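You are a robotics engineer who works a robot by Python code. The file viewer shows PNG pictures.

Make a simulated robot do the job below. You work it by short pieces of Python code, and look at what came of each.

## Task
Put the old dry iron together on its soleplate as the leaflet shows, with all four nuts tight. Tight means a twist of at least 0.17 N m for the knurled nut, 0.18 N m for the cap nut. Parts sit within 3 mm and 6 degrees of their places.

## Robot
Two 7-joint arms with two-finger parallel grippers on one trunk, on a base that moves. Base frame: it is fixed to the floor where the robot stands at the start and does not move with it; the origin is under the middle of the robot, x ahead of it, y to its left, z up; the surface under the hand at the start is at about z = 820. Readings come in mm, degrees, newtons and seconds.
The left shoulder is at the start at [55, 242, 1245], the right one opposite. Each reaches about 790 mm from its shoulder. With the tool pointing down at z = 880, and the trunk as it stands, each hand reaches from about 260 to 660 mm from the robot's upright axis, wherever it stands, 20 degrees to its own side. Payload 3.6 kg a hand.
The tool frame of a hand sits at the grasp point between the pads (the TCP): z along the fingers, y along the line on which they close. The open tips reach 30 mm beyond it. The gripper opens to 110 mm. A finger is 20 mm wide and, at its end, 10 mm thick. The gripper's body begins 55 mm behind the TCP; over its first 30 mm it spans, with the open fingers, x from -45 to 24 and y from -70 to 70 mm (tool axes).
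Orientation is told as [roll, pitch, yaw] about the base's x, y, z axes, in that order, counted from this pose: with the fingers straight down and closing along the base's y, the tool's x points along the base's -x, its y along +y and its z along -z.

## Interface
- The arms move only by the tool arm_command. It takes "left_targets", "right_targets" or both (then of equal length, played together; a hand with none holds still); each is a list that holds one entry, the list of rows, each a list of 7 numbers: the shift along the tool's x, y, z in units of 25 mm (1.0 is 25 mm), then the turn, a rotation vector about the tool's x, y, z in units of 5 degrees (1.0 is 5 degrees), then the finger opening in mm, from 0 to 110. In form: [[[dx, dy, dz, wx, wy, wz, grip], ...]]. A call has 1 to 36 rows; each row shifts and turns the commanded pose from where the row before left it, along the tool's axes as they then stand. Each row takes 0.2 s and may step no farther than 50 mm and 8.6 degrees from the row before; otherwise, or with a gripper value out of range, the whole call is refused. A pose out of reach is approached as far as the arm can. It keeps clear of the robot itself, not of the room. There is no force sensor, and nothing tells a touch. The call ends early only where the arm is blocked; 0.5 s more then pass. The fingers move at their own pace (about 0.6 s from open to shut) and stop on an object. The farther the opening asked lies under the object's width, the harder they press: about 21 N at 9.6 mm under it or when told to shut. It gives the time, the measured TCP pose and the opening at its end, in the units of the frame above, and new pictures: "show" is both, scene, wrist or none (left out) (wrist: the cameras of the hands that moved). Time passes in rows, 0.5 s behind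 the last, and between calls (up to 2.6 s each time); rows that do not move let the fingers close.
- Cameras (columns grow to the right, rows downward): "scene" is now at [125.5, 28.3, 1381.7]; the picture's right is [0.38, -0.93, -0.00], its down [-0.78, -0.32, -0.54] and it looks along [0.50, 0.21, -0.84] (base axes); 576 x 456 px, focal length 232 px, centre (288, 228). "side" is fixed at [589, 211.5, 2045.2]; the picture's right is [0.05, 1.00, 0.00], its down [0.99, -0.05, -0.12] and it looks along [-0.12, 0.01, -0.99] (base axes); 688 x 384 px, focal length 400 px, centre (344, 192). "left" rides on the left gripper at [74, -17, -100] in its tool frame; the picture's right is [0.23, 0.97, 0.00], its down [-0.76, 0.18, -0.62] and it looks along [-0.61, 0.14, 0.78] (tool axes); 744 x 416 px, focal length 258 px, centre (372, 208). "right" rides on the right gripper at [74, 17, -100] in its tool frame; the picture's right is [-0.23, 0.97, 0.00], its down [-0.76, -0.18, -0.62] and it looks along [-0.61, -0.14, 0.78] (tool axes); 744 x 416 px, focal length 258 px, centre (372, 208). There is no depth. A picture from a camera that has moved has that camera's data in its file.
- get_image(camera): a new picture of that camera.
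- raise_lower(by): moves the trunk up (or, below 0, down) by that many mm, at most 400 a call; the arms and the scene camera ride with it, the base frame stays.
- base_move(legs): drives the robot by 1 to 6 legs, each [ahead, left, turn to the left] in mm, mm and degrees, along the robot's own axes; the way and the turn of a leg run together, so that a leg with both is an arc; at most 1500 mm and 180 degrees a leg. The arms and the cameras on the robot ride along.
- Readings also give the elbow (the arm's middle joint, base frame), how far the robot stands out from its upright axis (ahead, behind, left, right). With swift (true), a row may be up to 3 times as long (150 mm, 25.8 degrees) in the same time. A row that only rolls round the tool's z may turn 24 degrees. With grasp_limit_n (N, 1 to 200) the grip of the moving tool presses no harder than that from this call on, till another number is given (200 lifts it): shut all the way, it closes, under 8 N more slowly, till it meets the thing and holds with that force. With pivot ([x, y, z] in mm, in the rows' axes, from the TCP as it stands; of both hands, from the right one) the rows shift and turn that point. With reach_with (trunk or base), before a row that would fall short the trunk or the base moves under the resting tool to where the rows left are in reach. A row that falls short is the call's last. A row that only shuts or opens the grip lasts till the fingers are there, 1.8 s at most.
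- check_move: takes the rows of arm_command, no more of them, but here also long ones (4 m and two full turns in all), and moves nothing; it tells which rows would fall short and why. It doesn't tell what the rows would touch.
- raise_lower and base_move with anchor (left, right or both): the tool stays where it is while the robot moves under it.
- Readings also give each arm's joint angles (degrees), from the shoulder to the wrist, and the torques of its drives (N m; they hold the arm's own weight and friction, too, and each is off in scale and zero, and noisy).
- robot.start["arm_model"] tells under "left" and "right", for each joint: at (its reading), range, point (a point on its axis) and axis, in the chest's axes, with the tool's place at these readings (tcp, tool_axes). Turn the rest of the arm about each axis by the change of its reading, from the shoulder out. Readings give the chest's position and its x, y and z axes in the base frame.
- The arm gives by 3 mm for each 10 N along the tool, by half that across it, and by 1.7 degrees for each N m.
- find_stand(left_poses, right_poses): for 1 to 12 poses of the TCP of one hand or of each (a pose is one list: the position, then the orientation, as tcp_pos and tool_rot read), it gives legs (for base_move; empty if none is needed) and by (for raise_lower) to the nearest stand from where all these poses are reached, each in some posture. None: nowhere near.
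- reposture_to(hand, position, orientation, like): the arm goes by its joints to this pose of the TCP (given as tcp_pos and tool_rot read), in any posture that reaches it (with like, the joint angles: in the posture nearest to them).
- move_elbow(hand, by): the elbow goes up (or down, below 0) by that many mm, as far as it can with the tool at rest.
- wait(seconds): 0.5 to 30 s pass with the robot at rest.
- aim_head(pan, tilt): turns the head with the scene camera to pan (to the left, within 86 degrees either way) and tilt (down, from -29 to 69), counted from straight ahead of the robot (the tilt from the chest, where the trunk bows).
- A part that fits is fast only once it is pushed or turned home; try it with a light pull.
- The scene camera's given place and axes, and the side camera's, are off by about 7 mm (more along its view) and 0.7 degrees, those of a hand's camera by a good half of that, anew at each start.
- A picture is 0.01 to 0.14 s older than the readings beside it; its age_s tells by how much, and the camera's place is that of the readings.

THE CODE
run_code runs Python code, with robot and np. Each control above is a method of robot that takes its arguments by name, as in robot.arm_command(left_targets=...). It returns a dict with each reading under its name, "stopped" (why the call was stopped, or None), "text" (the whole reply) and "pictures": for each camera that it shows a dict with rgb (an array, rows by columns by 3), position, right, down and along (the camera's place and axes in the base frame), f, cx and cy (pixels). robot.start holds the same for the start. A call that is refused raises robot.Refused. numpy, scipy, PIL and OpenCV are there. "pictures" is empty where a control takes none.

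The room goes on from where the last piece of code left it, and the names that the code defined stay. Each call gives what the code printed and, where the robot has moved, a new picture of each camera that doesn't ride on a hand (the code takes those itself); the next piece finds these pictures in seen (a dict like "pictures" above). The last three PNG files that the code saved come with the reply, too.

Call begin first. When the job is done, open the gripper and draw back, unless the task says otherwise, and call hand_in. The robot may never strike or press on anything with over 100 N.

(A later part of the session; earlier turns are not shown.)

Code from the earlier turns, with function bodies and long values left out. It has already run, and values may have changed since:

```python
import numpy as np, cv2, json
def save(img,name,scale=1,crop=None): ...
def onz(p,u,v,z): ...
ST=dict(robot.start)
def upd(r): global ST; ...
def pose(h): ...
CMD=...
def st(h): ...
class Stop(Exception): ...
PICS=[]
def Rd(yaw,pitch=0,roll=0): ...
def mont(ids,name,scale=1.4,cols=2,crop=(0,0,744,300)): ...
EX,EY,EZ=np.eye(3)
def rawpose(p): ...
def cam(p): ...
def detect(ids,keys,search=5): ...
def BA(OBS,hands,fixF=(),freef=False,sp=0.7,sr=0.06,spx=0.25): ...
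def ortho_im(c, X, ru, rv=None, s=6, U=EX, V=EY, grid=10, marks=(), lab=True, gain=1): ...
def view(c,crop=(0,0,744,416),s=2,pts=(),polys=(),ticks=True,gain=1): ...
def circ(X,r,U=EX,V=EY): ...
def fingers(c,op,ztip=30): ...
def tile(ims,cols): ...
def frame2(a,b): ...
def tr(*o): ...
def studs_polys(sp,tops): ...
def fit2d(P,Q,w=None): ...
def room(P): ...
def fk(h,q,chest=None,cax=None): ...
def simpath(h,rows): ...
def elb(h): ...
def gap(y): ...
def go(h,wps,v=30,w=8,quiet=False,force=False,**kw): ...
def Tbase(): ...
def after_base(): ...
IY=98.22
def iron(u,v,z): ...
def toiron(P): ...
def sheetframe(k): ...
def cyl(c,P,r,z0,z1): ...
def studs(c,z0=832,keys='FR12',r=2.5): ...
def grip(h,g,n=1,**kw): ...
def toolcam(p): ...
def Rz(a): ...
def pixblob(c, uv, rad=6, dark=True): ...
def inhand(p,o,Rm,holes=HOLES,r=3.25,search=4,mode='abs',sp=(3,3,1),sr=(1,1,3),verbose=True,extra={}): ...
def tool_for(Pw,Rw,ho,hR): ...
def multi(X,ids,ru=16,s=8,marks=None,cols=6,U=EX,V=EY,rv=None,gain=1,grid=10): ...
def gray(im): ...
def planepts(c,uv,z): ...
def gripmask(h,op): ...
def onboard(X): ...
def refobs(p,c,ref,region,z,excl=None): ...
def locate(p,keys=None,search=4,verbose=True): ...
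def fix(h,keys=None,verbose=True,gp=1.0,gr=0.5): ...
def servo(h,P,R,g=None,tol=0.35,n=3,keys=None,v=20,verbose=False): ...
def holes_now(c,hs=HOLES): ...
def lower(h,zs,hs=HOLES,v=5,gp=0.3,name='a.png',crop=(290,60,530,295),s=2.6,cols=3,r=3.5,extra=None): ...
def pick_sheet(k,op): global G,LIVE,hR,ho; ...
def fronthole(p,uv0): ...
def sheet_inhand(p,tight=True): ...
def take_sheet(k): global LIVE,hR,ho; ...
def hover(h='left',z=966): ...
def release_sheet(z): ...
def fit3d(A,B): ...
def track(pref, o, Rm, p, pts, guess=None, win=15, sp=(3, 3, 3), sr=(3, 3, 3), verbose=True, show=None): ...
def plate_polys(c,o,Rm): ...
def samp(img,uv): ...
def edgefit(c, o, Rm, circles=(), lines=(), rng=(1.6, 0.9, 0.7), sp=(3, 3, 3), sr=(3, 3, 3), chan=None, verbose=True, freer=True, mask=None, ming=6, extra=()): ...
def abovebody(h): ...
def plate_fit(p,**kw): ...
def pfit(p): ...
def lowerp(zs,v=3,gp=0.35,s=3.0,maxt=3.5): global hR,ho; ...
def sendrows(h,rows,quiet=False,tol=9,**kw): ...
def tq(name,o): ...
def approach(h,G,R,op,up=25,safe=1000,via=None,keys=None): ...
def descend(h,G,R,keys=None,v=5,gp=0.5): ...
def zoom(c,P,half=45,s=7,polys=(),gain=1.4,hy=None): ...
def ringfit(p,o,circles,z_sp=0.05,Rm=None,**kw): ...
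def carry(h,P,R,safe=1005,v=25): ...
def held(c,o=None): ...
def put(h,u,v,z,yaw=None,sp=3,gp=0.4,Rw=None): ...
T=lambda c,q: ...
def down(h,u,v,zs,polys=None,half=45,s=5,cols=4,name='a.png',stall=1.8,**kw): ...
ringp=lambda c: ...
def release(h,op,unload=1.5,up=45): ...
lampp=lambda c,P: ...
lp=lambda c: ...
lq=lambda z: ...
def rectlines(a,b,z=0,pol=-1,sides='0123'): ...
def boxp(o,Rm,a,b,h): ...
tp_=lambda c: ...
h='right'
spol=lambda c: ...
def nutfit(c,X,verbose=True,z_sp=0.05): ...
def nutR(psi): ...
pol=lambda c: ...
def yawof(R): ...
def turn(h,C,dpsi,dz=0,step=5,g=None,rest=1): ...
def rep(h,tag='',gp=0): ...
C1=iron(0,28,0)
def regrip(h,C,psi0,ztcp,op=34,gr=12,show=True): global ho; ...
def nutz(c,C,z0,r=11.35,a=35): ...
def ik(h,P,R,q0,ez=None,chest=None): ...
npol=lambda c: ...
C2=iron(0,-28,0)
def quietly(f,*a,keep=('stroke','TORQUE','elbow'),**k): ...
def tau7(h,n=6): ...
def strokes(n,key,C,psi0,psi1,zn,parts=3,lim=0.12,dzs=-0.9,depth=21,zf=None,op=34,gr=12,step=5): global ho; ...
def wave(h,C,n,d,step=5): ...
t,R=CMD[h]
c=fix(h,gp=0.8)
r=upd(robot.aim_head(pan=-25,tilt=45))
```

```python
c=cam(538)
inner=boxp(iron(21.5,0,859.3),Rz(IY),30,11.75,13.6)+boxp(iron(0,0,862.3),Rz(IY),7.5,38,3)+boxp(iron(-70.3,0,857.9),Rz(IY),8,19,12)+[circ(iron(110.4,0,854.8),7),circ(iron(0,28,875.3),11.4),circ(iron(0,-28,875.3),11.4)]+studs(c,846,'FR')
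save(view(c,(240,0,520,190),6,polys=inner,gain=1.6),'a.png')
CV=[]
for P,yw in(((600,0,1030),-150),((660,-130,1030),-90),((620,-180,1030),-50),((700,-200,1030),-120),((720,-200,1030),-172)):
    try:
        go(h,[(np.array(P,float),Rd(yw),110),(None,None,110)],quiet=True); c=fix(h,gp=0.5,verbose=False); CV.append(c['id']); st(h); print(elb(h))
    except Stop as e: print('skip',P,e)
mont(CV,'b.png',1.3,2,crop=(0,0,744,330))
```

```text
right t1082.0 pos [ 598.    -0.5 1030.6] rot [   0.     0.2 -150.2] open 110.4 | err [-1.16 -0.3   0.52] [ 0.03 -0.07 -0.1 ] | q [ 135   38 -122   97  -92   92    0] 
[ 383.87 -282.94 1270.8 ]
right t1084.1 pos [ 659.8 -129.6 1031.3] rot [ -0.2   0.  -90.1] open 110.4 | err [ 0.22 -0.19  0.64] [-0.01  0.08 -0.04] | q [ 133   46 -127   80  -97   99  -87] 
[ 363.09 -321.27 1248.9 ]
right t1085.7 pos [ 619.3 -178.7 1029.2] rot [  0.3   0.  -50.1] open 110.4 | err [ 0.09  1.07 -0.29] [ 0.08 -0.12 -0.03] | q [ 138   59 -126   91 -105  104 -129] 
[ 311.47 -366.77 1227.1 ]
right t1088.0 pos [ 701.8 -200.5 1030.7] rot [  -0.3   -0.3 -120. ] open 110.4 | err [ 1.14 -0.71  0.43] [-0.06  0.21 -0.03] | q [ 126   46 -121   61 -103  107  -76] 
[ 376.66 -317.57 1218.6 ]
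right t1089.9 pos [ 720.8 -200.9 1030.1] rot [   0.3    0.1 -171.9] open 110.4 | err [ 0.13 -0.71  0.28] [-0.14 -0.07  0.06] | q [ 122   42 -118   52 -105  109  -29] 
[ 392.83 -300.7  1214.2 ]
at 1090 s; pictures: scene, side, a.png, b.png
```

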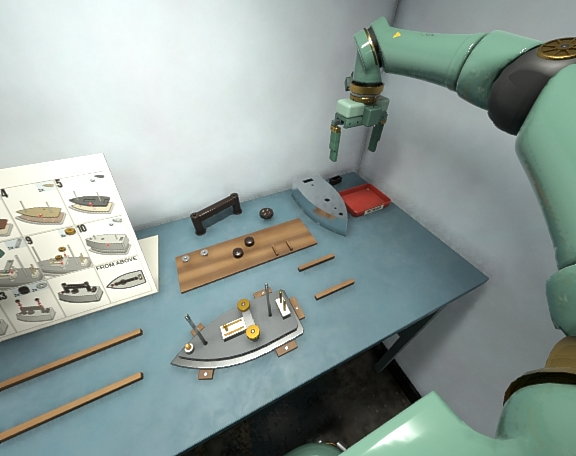

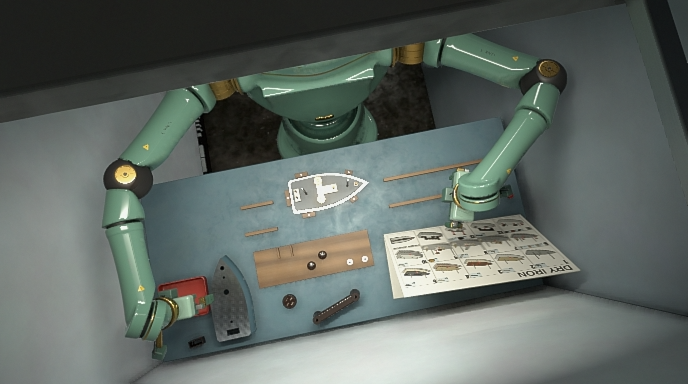

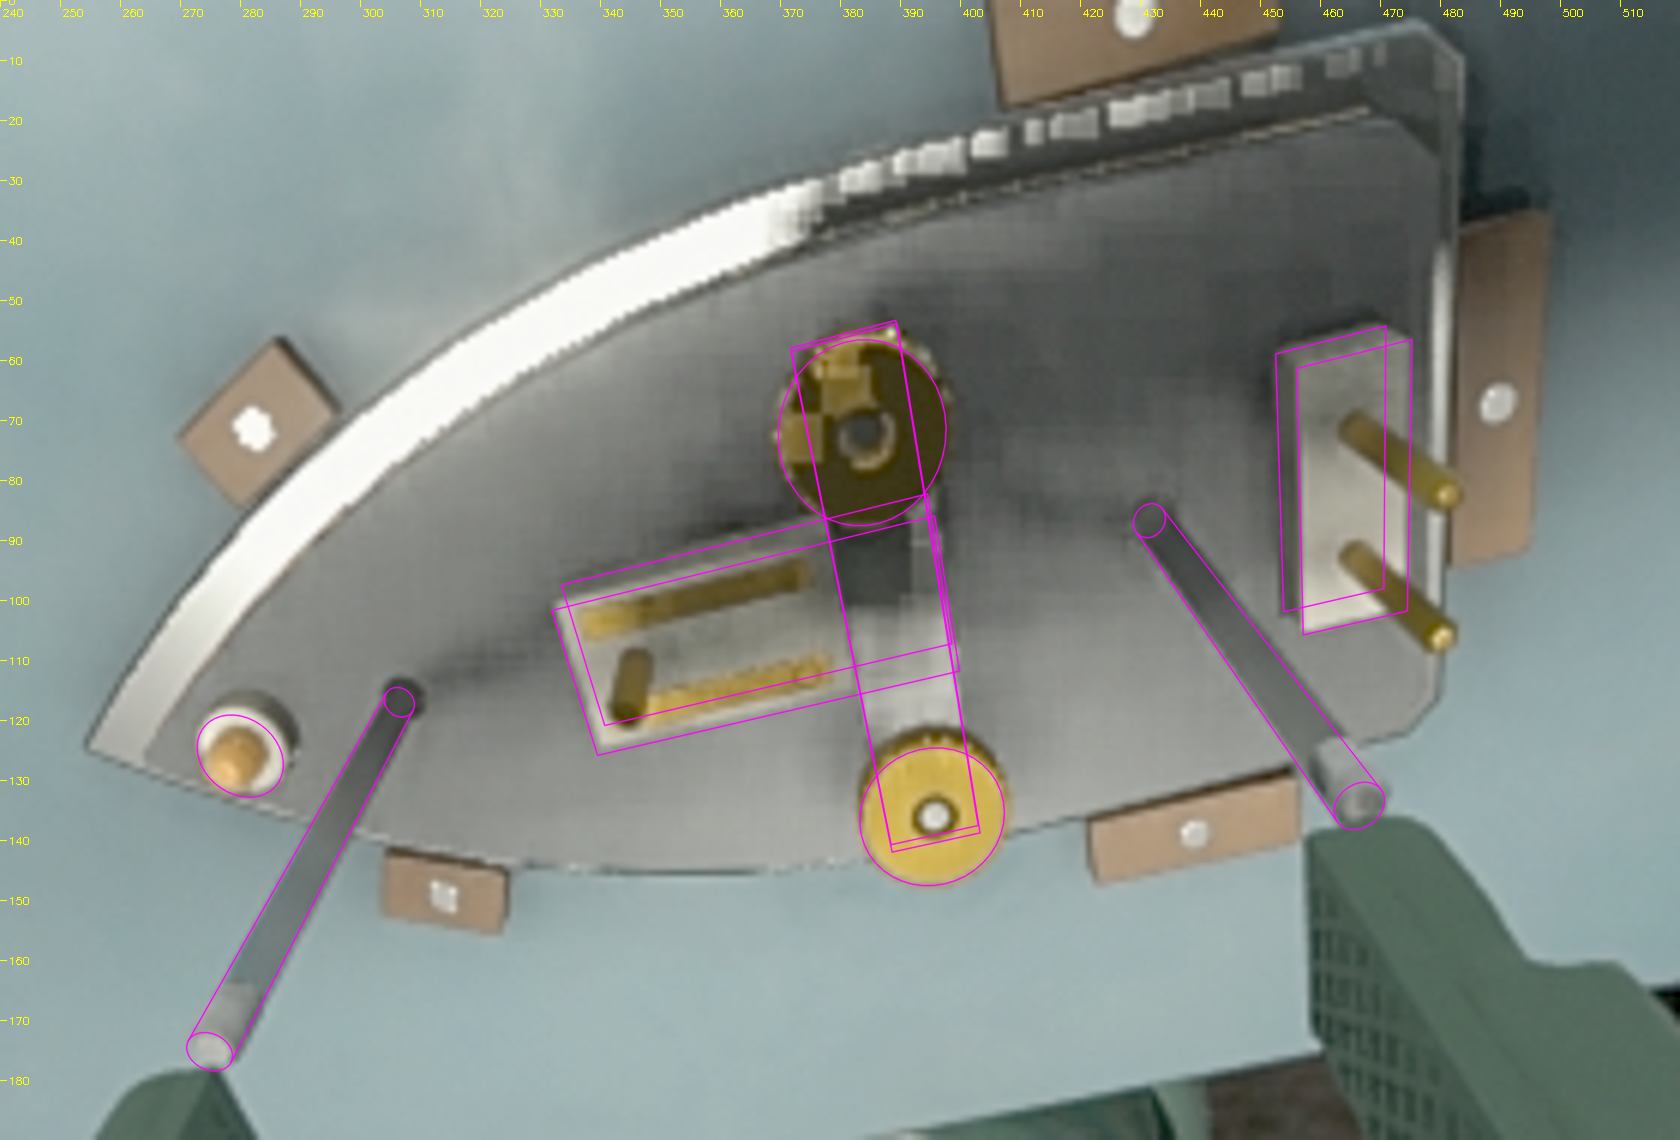

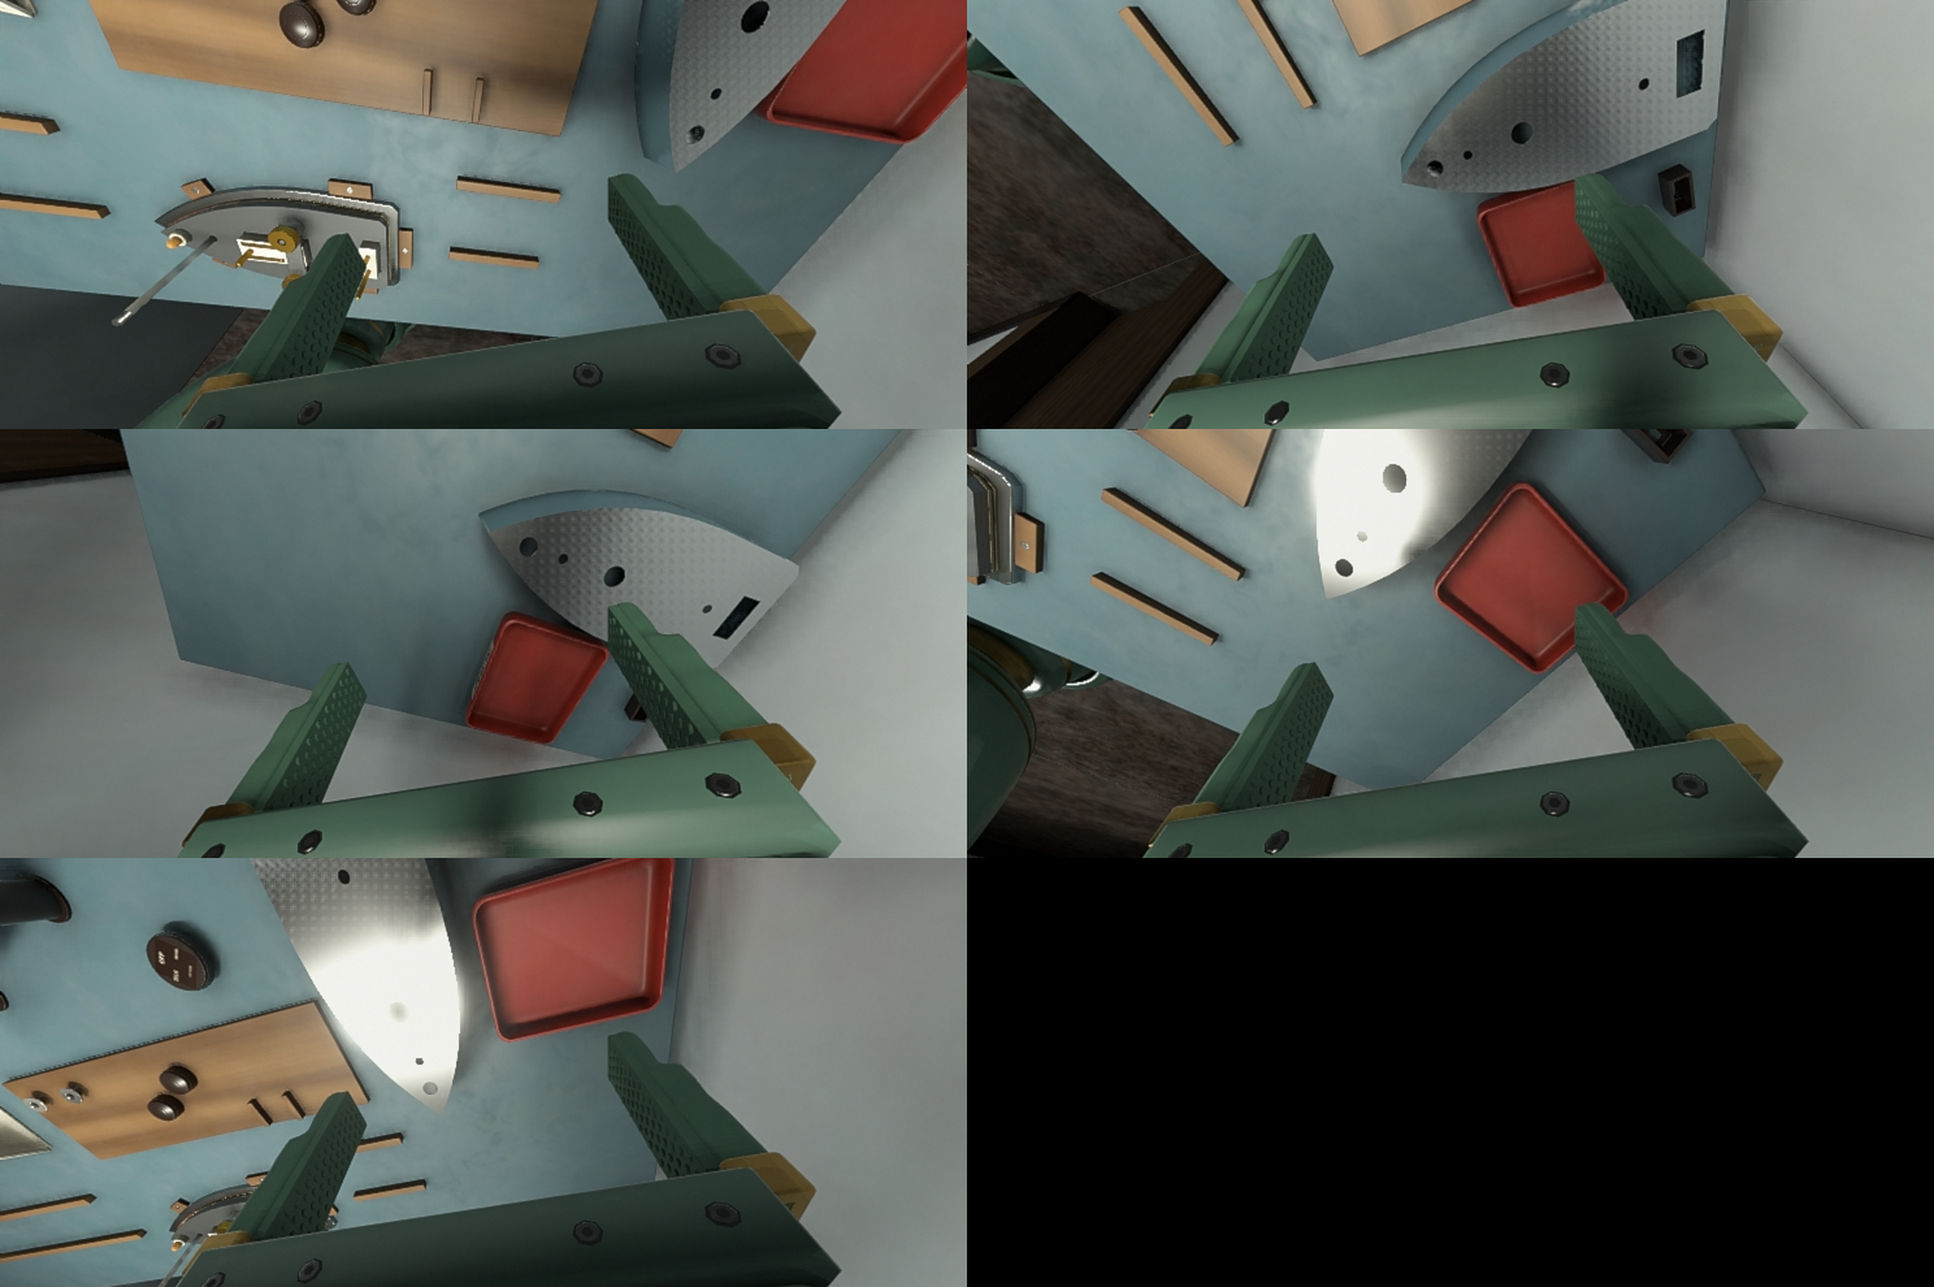

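```python
print(CV)
a,b,c_,d,e=CV
cL=tr((a,535.4,103.1),(b,360,129.2),(c_,406.2,90),(d,290,106.2),(e,330.8,176.9))
cF=tr((a,550.8,71.9),(b,385.4,119.2),(c_,433.1,99.2),(d,303.8,83.1),(e,322.3,156.2))
cC=tr((a,580.8,13.1),(b,426.2,101.5),(c_,472.3,113.1),(d,328.5,37.7))
cR=tr((b,520.8,64.6),(c_,543.8,138.5),(e,264.6,14.6))
print(np.linalg.norm(cF-cR),np.linalg.norm(cF-cL),np.linalg.norm(cF-cC))
CU=(cF-cR)*[1,1,0];CU/=np.linalg.norm(CU);CVv=np.cross(EZ,CU);CO=cR+42*CU;CO[2]=(cF[2]+cR[2])/2;print(CO,np.degrees(np.arctan2(CU[1],CU[0])))
ims=[ortho_im(cam(i),CO+25*CU,125,75,s=4,U=CU,V=CVv,grid=10,gain=1.3) for i in (b,c_,e)]
save(tile(ims,3),'a.png')
```

```text
[539, 540, 541, 542, 543]
[ 645.28 -151.43  874.07] res 1.2
[ 671.84 -147.23  874.19] res 0.8
[ 713.14 -139.95  874.93] res 1.2
[ 796.77 -127.49  874.15] res 0.5
126.47841195658918 26.888816836691742 41.945934248577174
[ 755.28 -134.05  874.17] -171.02109768007278
at 1090 s; pictures: a.png
```

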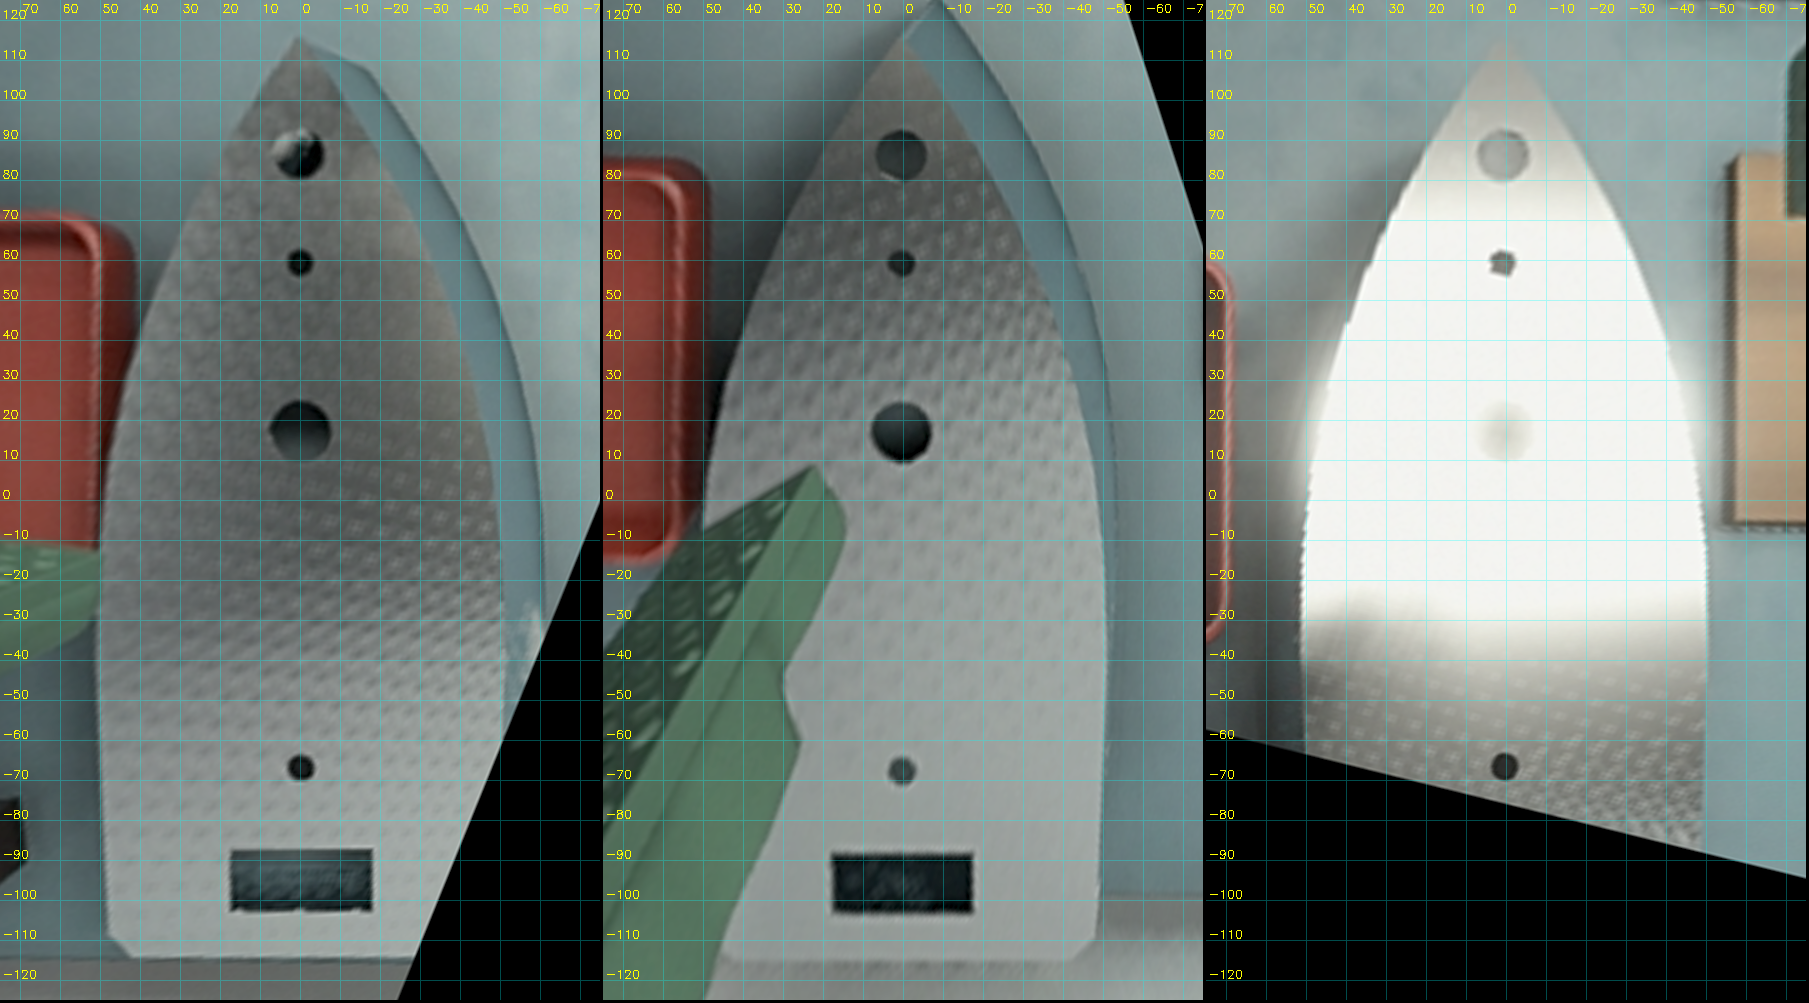

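```python
OUT=np.array([(141,0),(125,10.5),(110,19.5),(95,26.8),(80,33.2),(65,38.5),(50,43.2),(35,46.8),(20,49.4),(5,50.7),(-10,51),(-25,50.8),(-50,49.9),(-83.5,48.2),(-89.5,42.5)])
OUT=np.vstack([OUT,(OUT*[1,-1])[::-1]])
def covpoly(o,Rm,bottom=True):
    P=np.c_[OUT,np.zeros(len(OUT))]; out=[o+P@Rm.T]
    if bottom: out.append((o+(P-[0,0,53.2])@Rm.T,(0,255,0)))
    for u,r in((84,3.4),(-42,3.4),(42,7.7),(111,6.5)): out.append(circ(o+Rm@np.array([u,0,0]),r,Rm[:,0],Rm[:,1]))
    out.append(boxp(o+Rm@np.array([-70,0,0]),Rm,7.5,17.7,0)[0]); return out
CRm=np.stack([CU,CVv,EZ],1)
ims=[view(cam(539),(470,0,700,150),4,polys=covpoly(CO,CRm),gain=1.5),view(cam(540),(320,0,560,160),4,polys=covpoly(CO,CRm),gain=1.5),view(cam(541),(360,35,600,195),4,polys=covpoly(CO,CRm),gain=1.5),view(cam(542),(240,0,480,160),4,polys=covpoly(CO,CRm),gain=1.0)]
save(tile(ims,2),'a.png')
# centre of mass of a thin shell
x,y=OUT[:,0],OUT[:,1];cr=x*np.roll(y,-1)-np.roll(x,-1)*y;A=cr.sum()/2;cx=((x+np.roll(x,-1))*cr).sum()/6/A
L=np.hypot(np.roll(x,-1)-x,np.roll(y,-1)-y);wx=(L*(x+np.roll(x,-1))/2).sum()/L.sum();print(A,cx,L.sum()*53,wx,(abs(A)*cx+L.sum()*53*wx)/(abs(A)+L.sum()*53))
```

```text
18208.55 5.30127376058683 30347.171342245812 10.690201055975482 8.669336173486835
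at 1090 s; pictures: a.png
```

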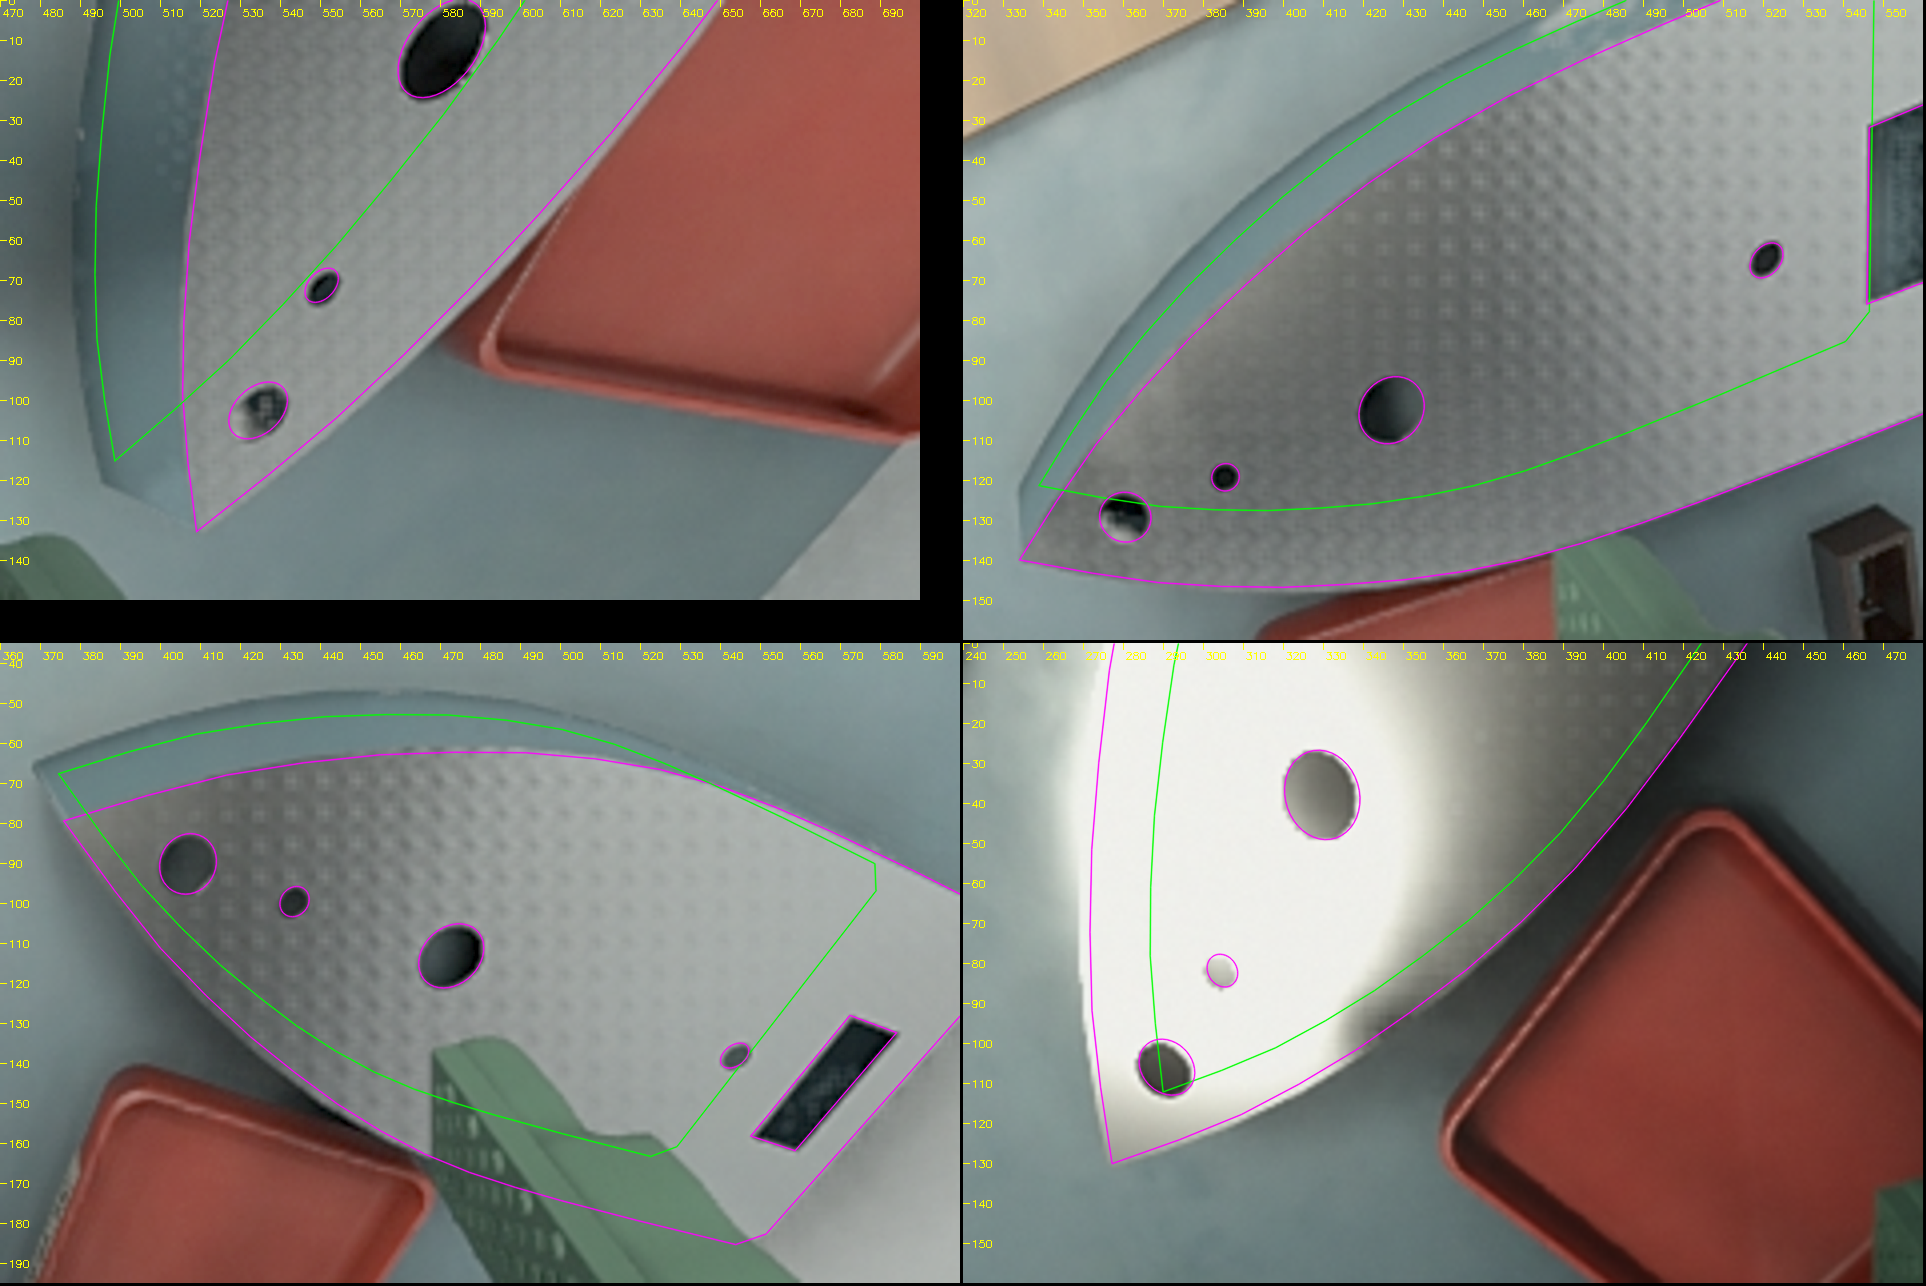

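```python
tc_=lambda X:np.array([(X-CO)@CU,(X-CO)@CVv,X[2]])
print('nose bottom',tc_(tr((539,495.5,120.5),(540,334,122),(541,368,65.5))))
for i,u,v in((541,460,46.7),(541,420,50),(541,510,51.5),(541,560,65),(540,400,44),(540,360,81),(540,450,10),(539,488.3,60),(539,491,10)):
    print(i,tc_(onz(cam(i),u,v,821)))
print('tray corners')
print(tc_(tr((542,428,42),(543,365,39),(541,467,175))))
print(tc_(tr((542,360,123),(543,384,138),(541,390,143))))
ims=[ortho_im(cam(i),CO*[1,1,0]+[0,0,821]+25*CU,135,90,s=3.5,U=CU,V=CVv,grid=10,gain=1.5) for i in (540,541,543)]
save(tile(ims,3),'a.png')
```

```text
[ 609.04 -157.29  817.85] res 0.8
nose bottom [148.08   0.14 817.85]
541 [ 64.63 -44.32 821.  ]
541 [102.07 -29.31 821.  ]
541 [ 13.52 -56.3  821.  ]
541 [-44.81 -62.06 821.  ]
540 [ 48.46 -47.5  821.  ]
540 [ 99.72 -31.31 821.  ]
540 [ -3.87 -55.66 821.  ]
539 [ 88.05 -35.93 821.  ]
539 [ 48.23 -50.5  821.  ]
tray corners
[ 771.79 -204.36  849.12] res 2.2
[ -5.34  72.03 849.12]
[ 669.31 -217.29  833.06] res 1.3
[ 97.91  68.81 833.06]
at 1090 s; pictures: a.png
```

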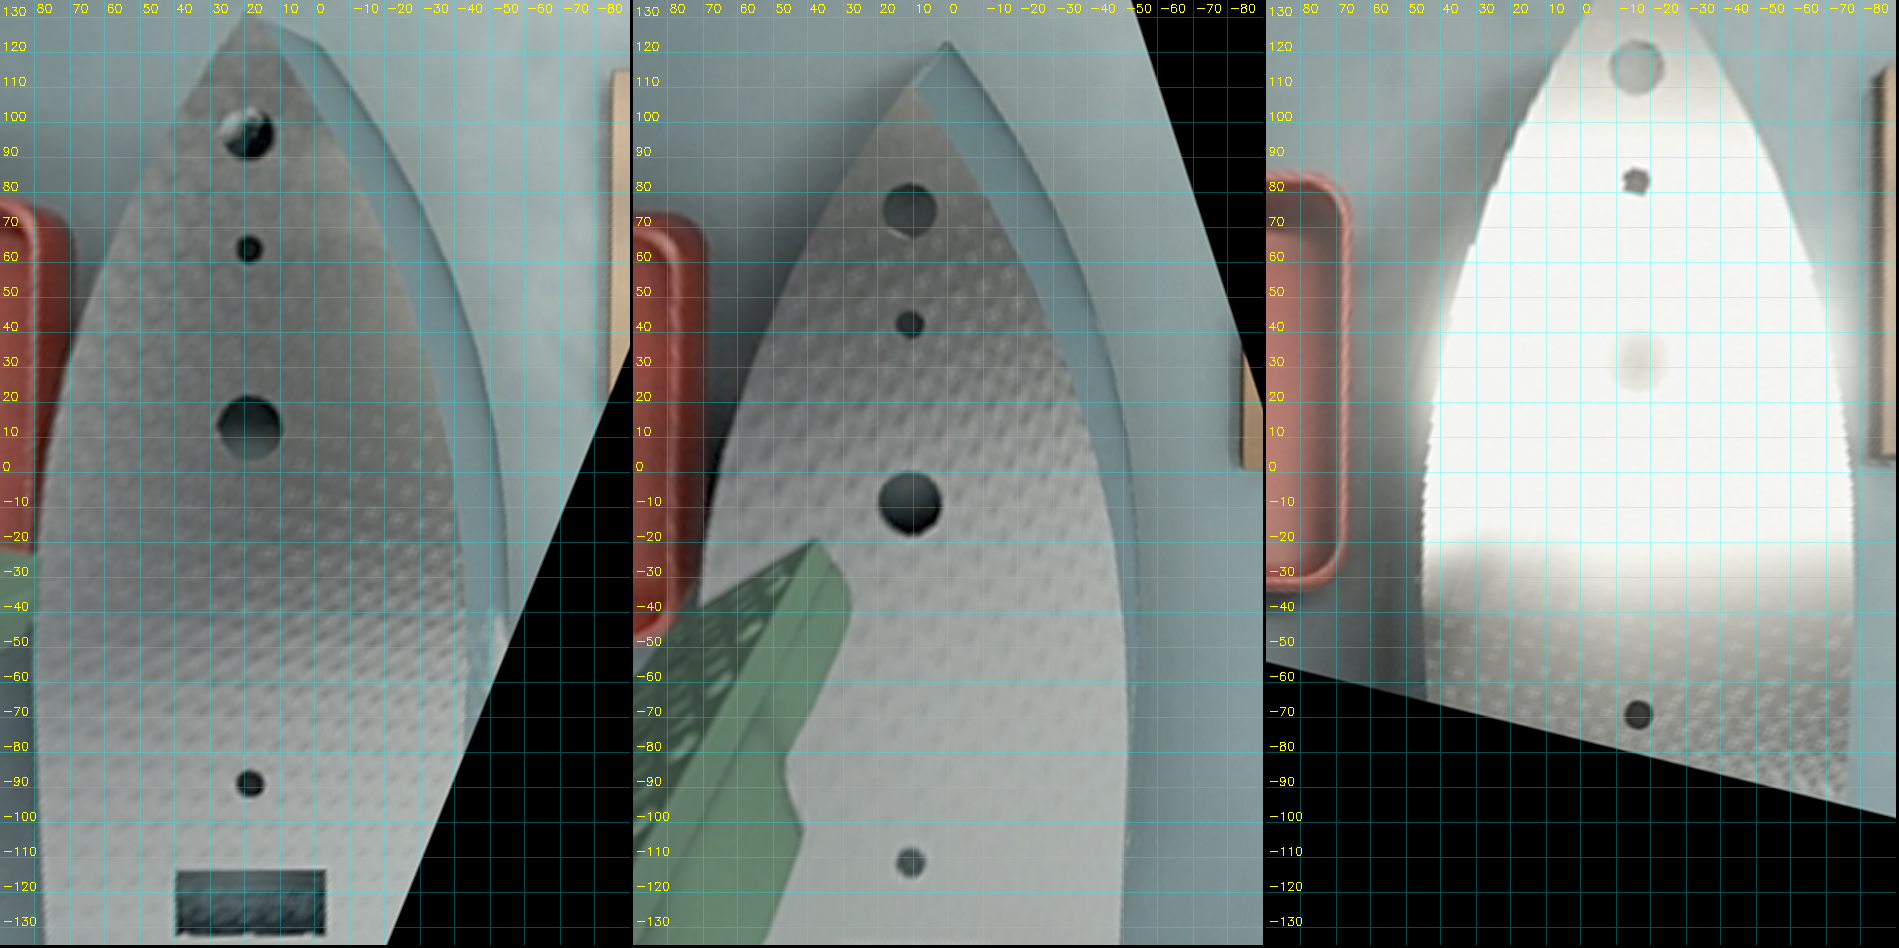

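```python
go(h,[(np.array([640,-100,1045.]),Rd(-190),104),(iron(15,0,1045),Rd(IY),104),(None,None,104)],quiet=True); c=fix(h,gp=1,gr=0.7); st(h); print(elb(h))
RI=[]
for z in (1040,1018,1000,984,970,950,925,902):
    go(h,[(iron(15,0,z),Rd(IY),104,10),(None,None,104)],quiet=True); c=fix(h,gp=0.5,gr=0.3); RI.append(c['id'])
go(h,[(iron(15,0,1040),Rd(IY),104,20)],quiet=True)
mont([RI[0],RI[3],RI[5],RI[7]],'a.png',1.3,2)
```

```text
  pic 544 feats ['S2', 'S3', 'S4'] 0 corr [-0.56  0.95 -0.24  0.01  0.01  0.02] med 0.06 | tool [ 428.85  151.68 1046.28] [ 0.03 -0.11 98.1 ] vs cmd [-1.85 -1.51  1.28]
right t1093.8 pos [ 429.5  150.1 1046.8] rot [ 0.  -0.1 98. ] open 104.2 | err [ 0.65 -1.58  0.52] [ 0.02 -0.02 -0.13] | q [ 117   22  -86  117 -109  112  149] 
[ 447.62 -199.48 1218.2 ]
  pic 545 feats ['S2', 'S3', 'S4'] 0 corr [ 0.36 -0.16  0.13 -0.   -0.01 -0.  ] med 0.07 | tool [ 431.34  153.42 1039.73] [ 0.02 -0.15 98.21] vs cmd [ 0.64  0.23 -0.27]
  pic 546 feats ['S2', 'S3', 'S4'] 0 corr [ 0.57 -0.89 -1.03 -0.01 -0.01 -0.01] med 0.04 | tool [ 430.87  152.83 1018.06] [ 0.04 -0.13 98.22] vs cmd [ 0.16 -0.37  0.06]
  pic 547 feats ['S2', 'S3', 'S4'] 0 corr [-0.89 -0.76  0.1  -0.    0.    0.  ] med 0.03 | tool [ 432.14  153.27 1000.07] [ 0.  -0.1 98.2] vs cmd [1.43 0.08 0.07]
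  pic 548 feats ['S2', 'S3', 'S4'] 0 corr [ 0.18 -0.13 -0.75  0.   -0.   -0.02] med 0.09 | tool [430.65 152.97 982.96] [-0.04 -0.07 98.14] vs cmd [-0.05 -0.22 -1.04]
  pic 549 feats ['S2', 'S3', 'S4'] 0 corr [-0.33 -0.7  -0.9   0.    0.   -0.02] med 0.08 | tool [431.18 153.73 969.71] [-0.04 -0.15 98.15] vs cmd [ 0.47  0.54 -0.29]
  pic 550 feats ['S2', 'S3', 'S4'] 0 corr [ 0.86 -0.07  0.21  0.01 -0.   -0.06] med 0.13 | tool [430.13 154.23 950.6 ] [ 0.04 -0.08 98.16] vs cmd [-0.58  1.04  0.6 ]
  pic 551 feats ['S2', 'S3', 'S4'] 0 corr [-0.47 -0.   -0.03  0.01  0.01 -0.04] med 0.11 | tool [431.02 153.71 925.65] [ 0.01 -0.15 98.11] vs cmd [0.32 0.51 0.65]
  pic 552 feats ['S2', 'S3', 'S4'] 0 corr [ 0.58 -0.59 -0.32  0.   -0.01 -0.01] med 0.04 | tool [430.59 153.12 902.85] [-0.04  0.21 98.16] vs cmd [-0.11 -0.08  0.85]
at 1103 s; pictures: scene, side, a.png
```

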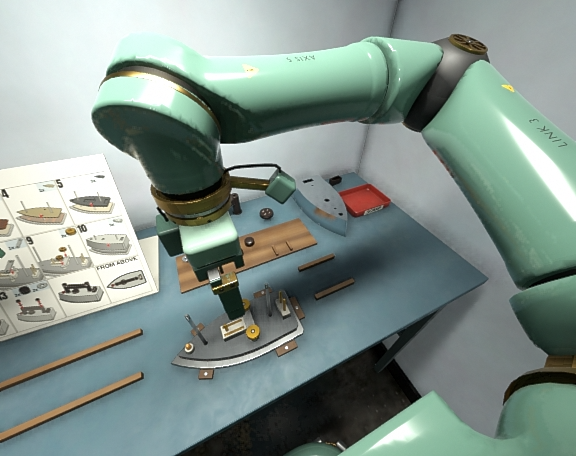

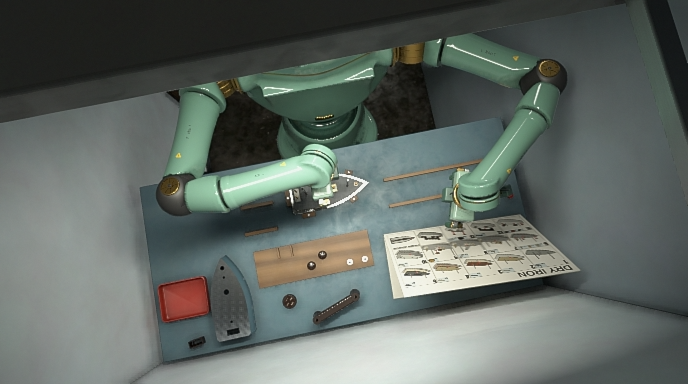

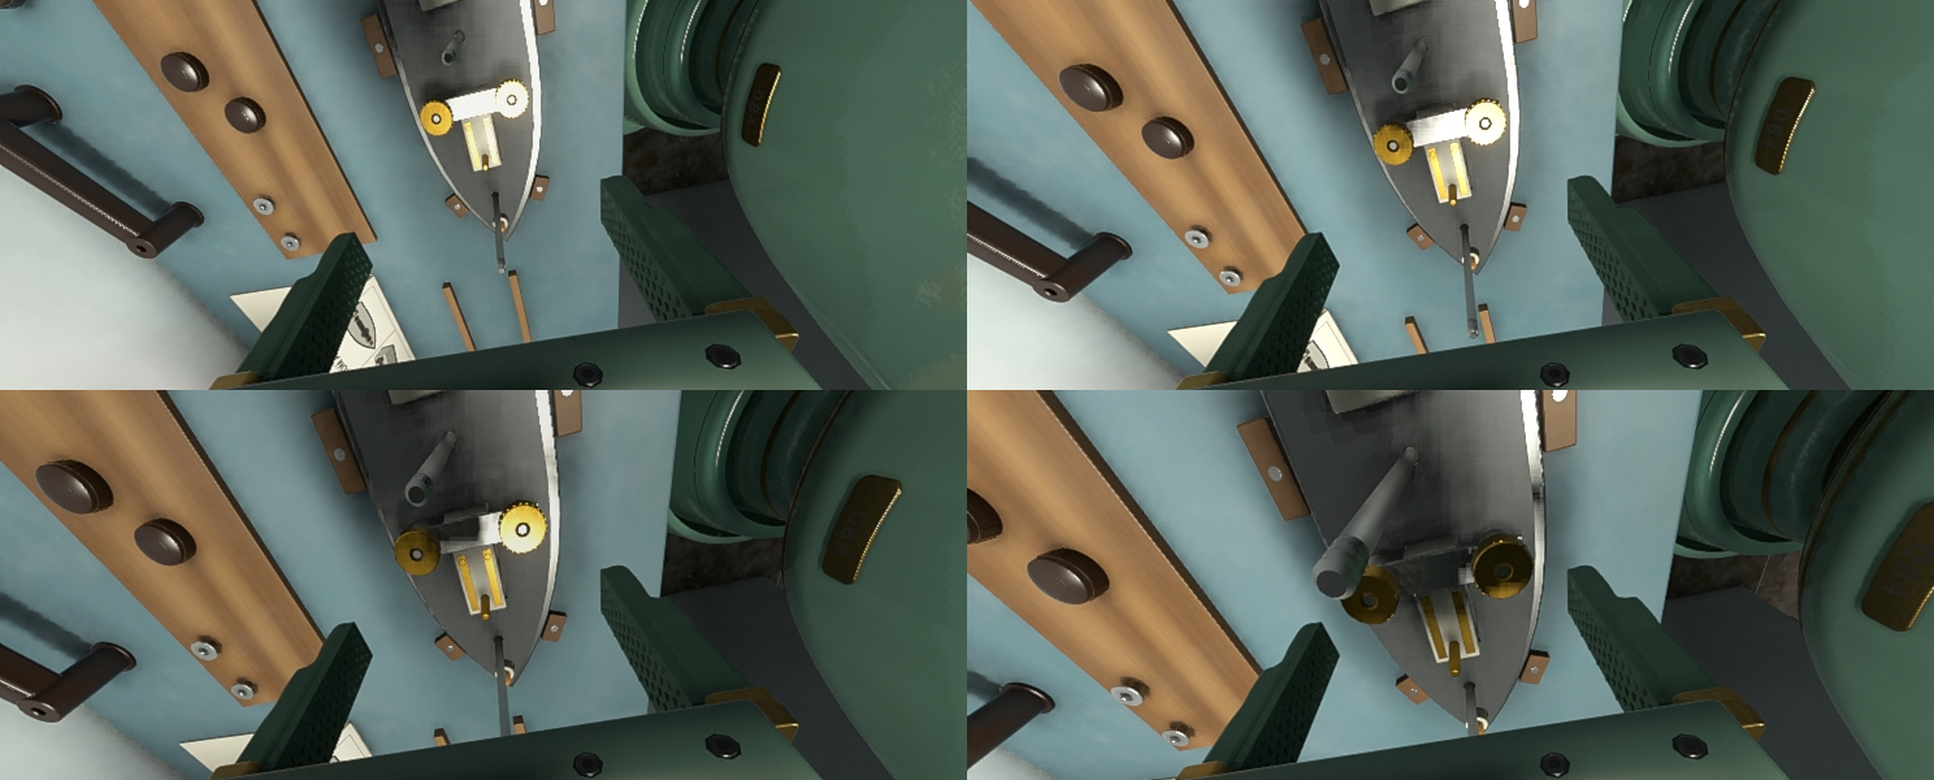

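```python
import copy
for zpl in (832,839):
    REFS=[(RI,onboard,zpl)]
    for i in [544]+RI[1:6]:
        p=dict(PICS[i]); t0=p['pose'][0].copy(); locate(p,keys=[],verbose=False); print(zpl,i,p['pose'][0]-t0,'raw',rawpose(p)[0]-t0)
REFS=[]
CY=np.degrees(np.arctan2(CU[1],CU[0]))
G=CO+15*CU+[0,0,16]; R=Rd(CY)
go(h,[(np.array([620,-40,1040.]),Rd(-200),110),(G*[1,1,0]+[0,0,1000],R,110),(G+[0,0,45],R,110,15),(None,None,110)],quiet=True); c=fix(h,gp=1,gr=0.7); st(h); print(elb(h))
save(view(c,(150,0,650,300),3.5,polys=covpoly(CO,CRm,False)+fingers(c,110)),'a.png')
```

```text
832 544 [-0.12  0.12  0.11] raw [ 0.56 -0.95  0.24]
832 546 [-0.27 -0.17  0.81] raw [-0.57  0.89  1.03]
832 547 [0.48 0.07 0.22] raw [ 0.89  0.76 -0.1 ]
832 548 [-0.17 -0.06  0.24] raw [-0.18  0.13  0.75]
832 549 [-0.09 -0.06  0.21] raw [0.33 0.7  0.9 ]
832 550 [-0.08 -0.22 -0.28] raw [-0.86  0.07 -0.21]
839 544 [-0.12  0.14  0.05] raw [ 0.56 -0.95  0.24]
839 546 [-0.37 -0.19  0.52] raw [-0.57  0.89  1.03]
839 547 [ 0.3   0.03 -0.07] raw [ 0.89  0.76 -0.1 ]
839 548 [-0.21 -0.04 -0.11] raw [-0.18  0.13  0.75]
839 549 [-0.04 -0.07  0.5 ] raw [0.33 0.7  0.9 ]
839 550 [ 0.13 -0.19  0.06] raw [-0.86  0.07 -0.21]
  pic 553 feats [] 0 corr [0. 0. 0. 0. 0. 0.] med None | tool [ 742.8  -135.09  936.87] [  -0.1     0.   -170.95] vs cmd [2.33 1.3  1.7 ]
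right t1107.7 pos [ 742.3 -135.4  937.1] rot [  -0.2    0.  -171. ] open 109.9 | err [-0.5  -0.31  0.23] [ 0.13  0.02 -0.03] | q [ 109   35 -111   48 -104   98  -20] 
[ 424.3  -269.47 1161.8 ]
at 1108 s; pictures: scene, side, a.png
```

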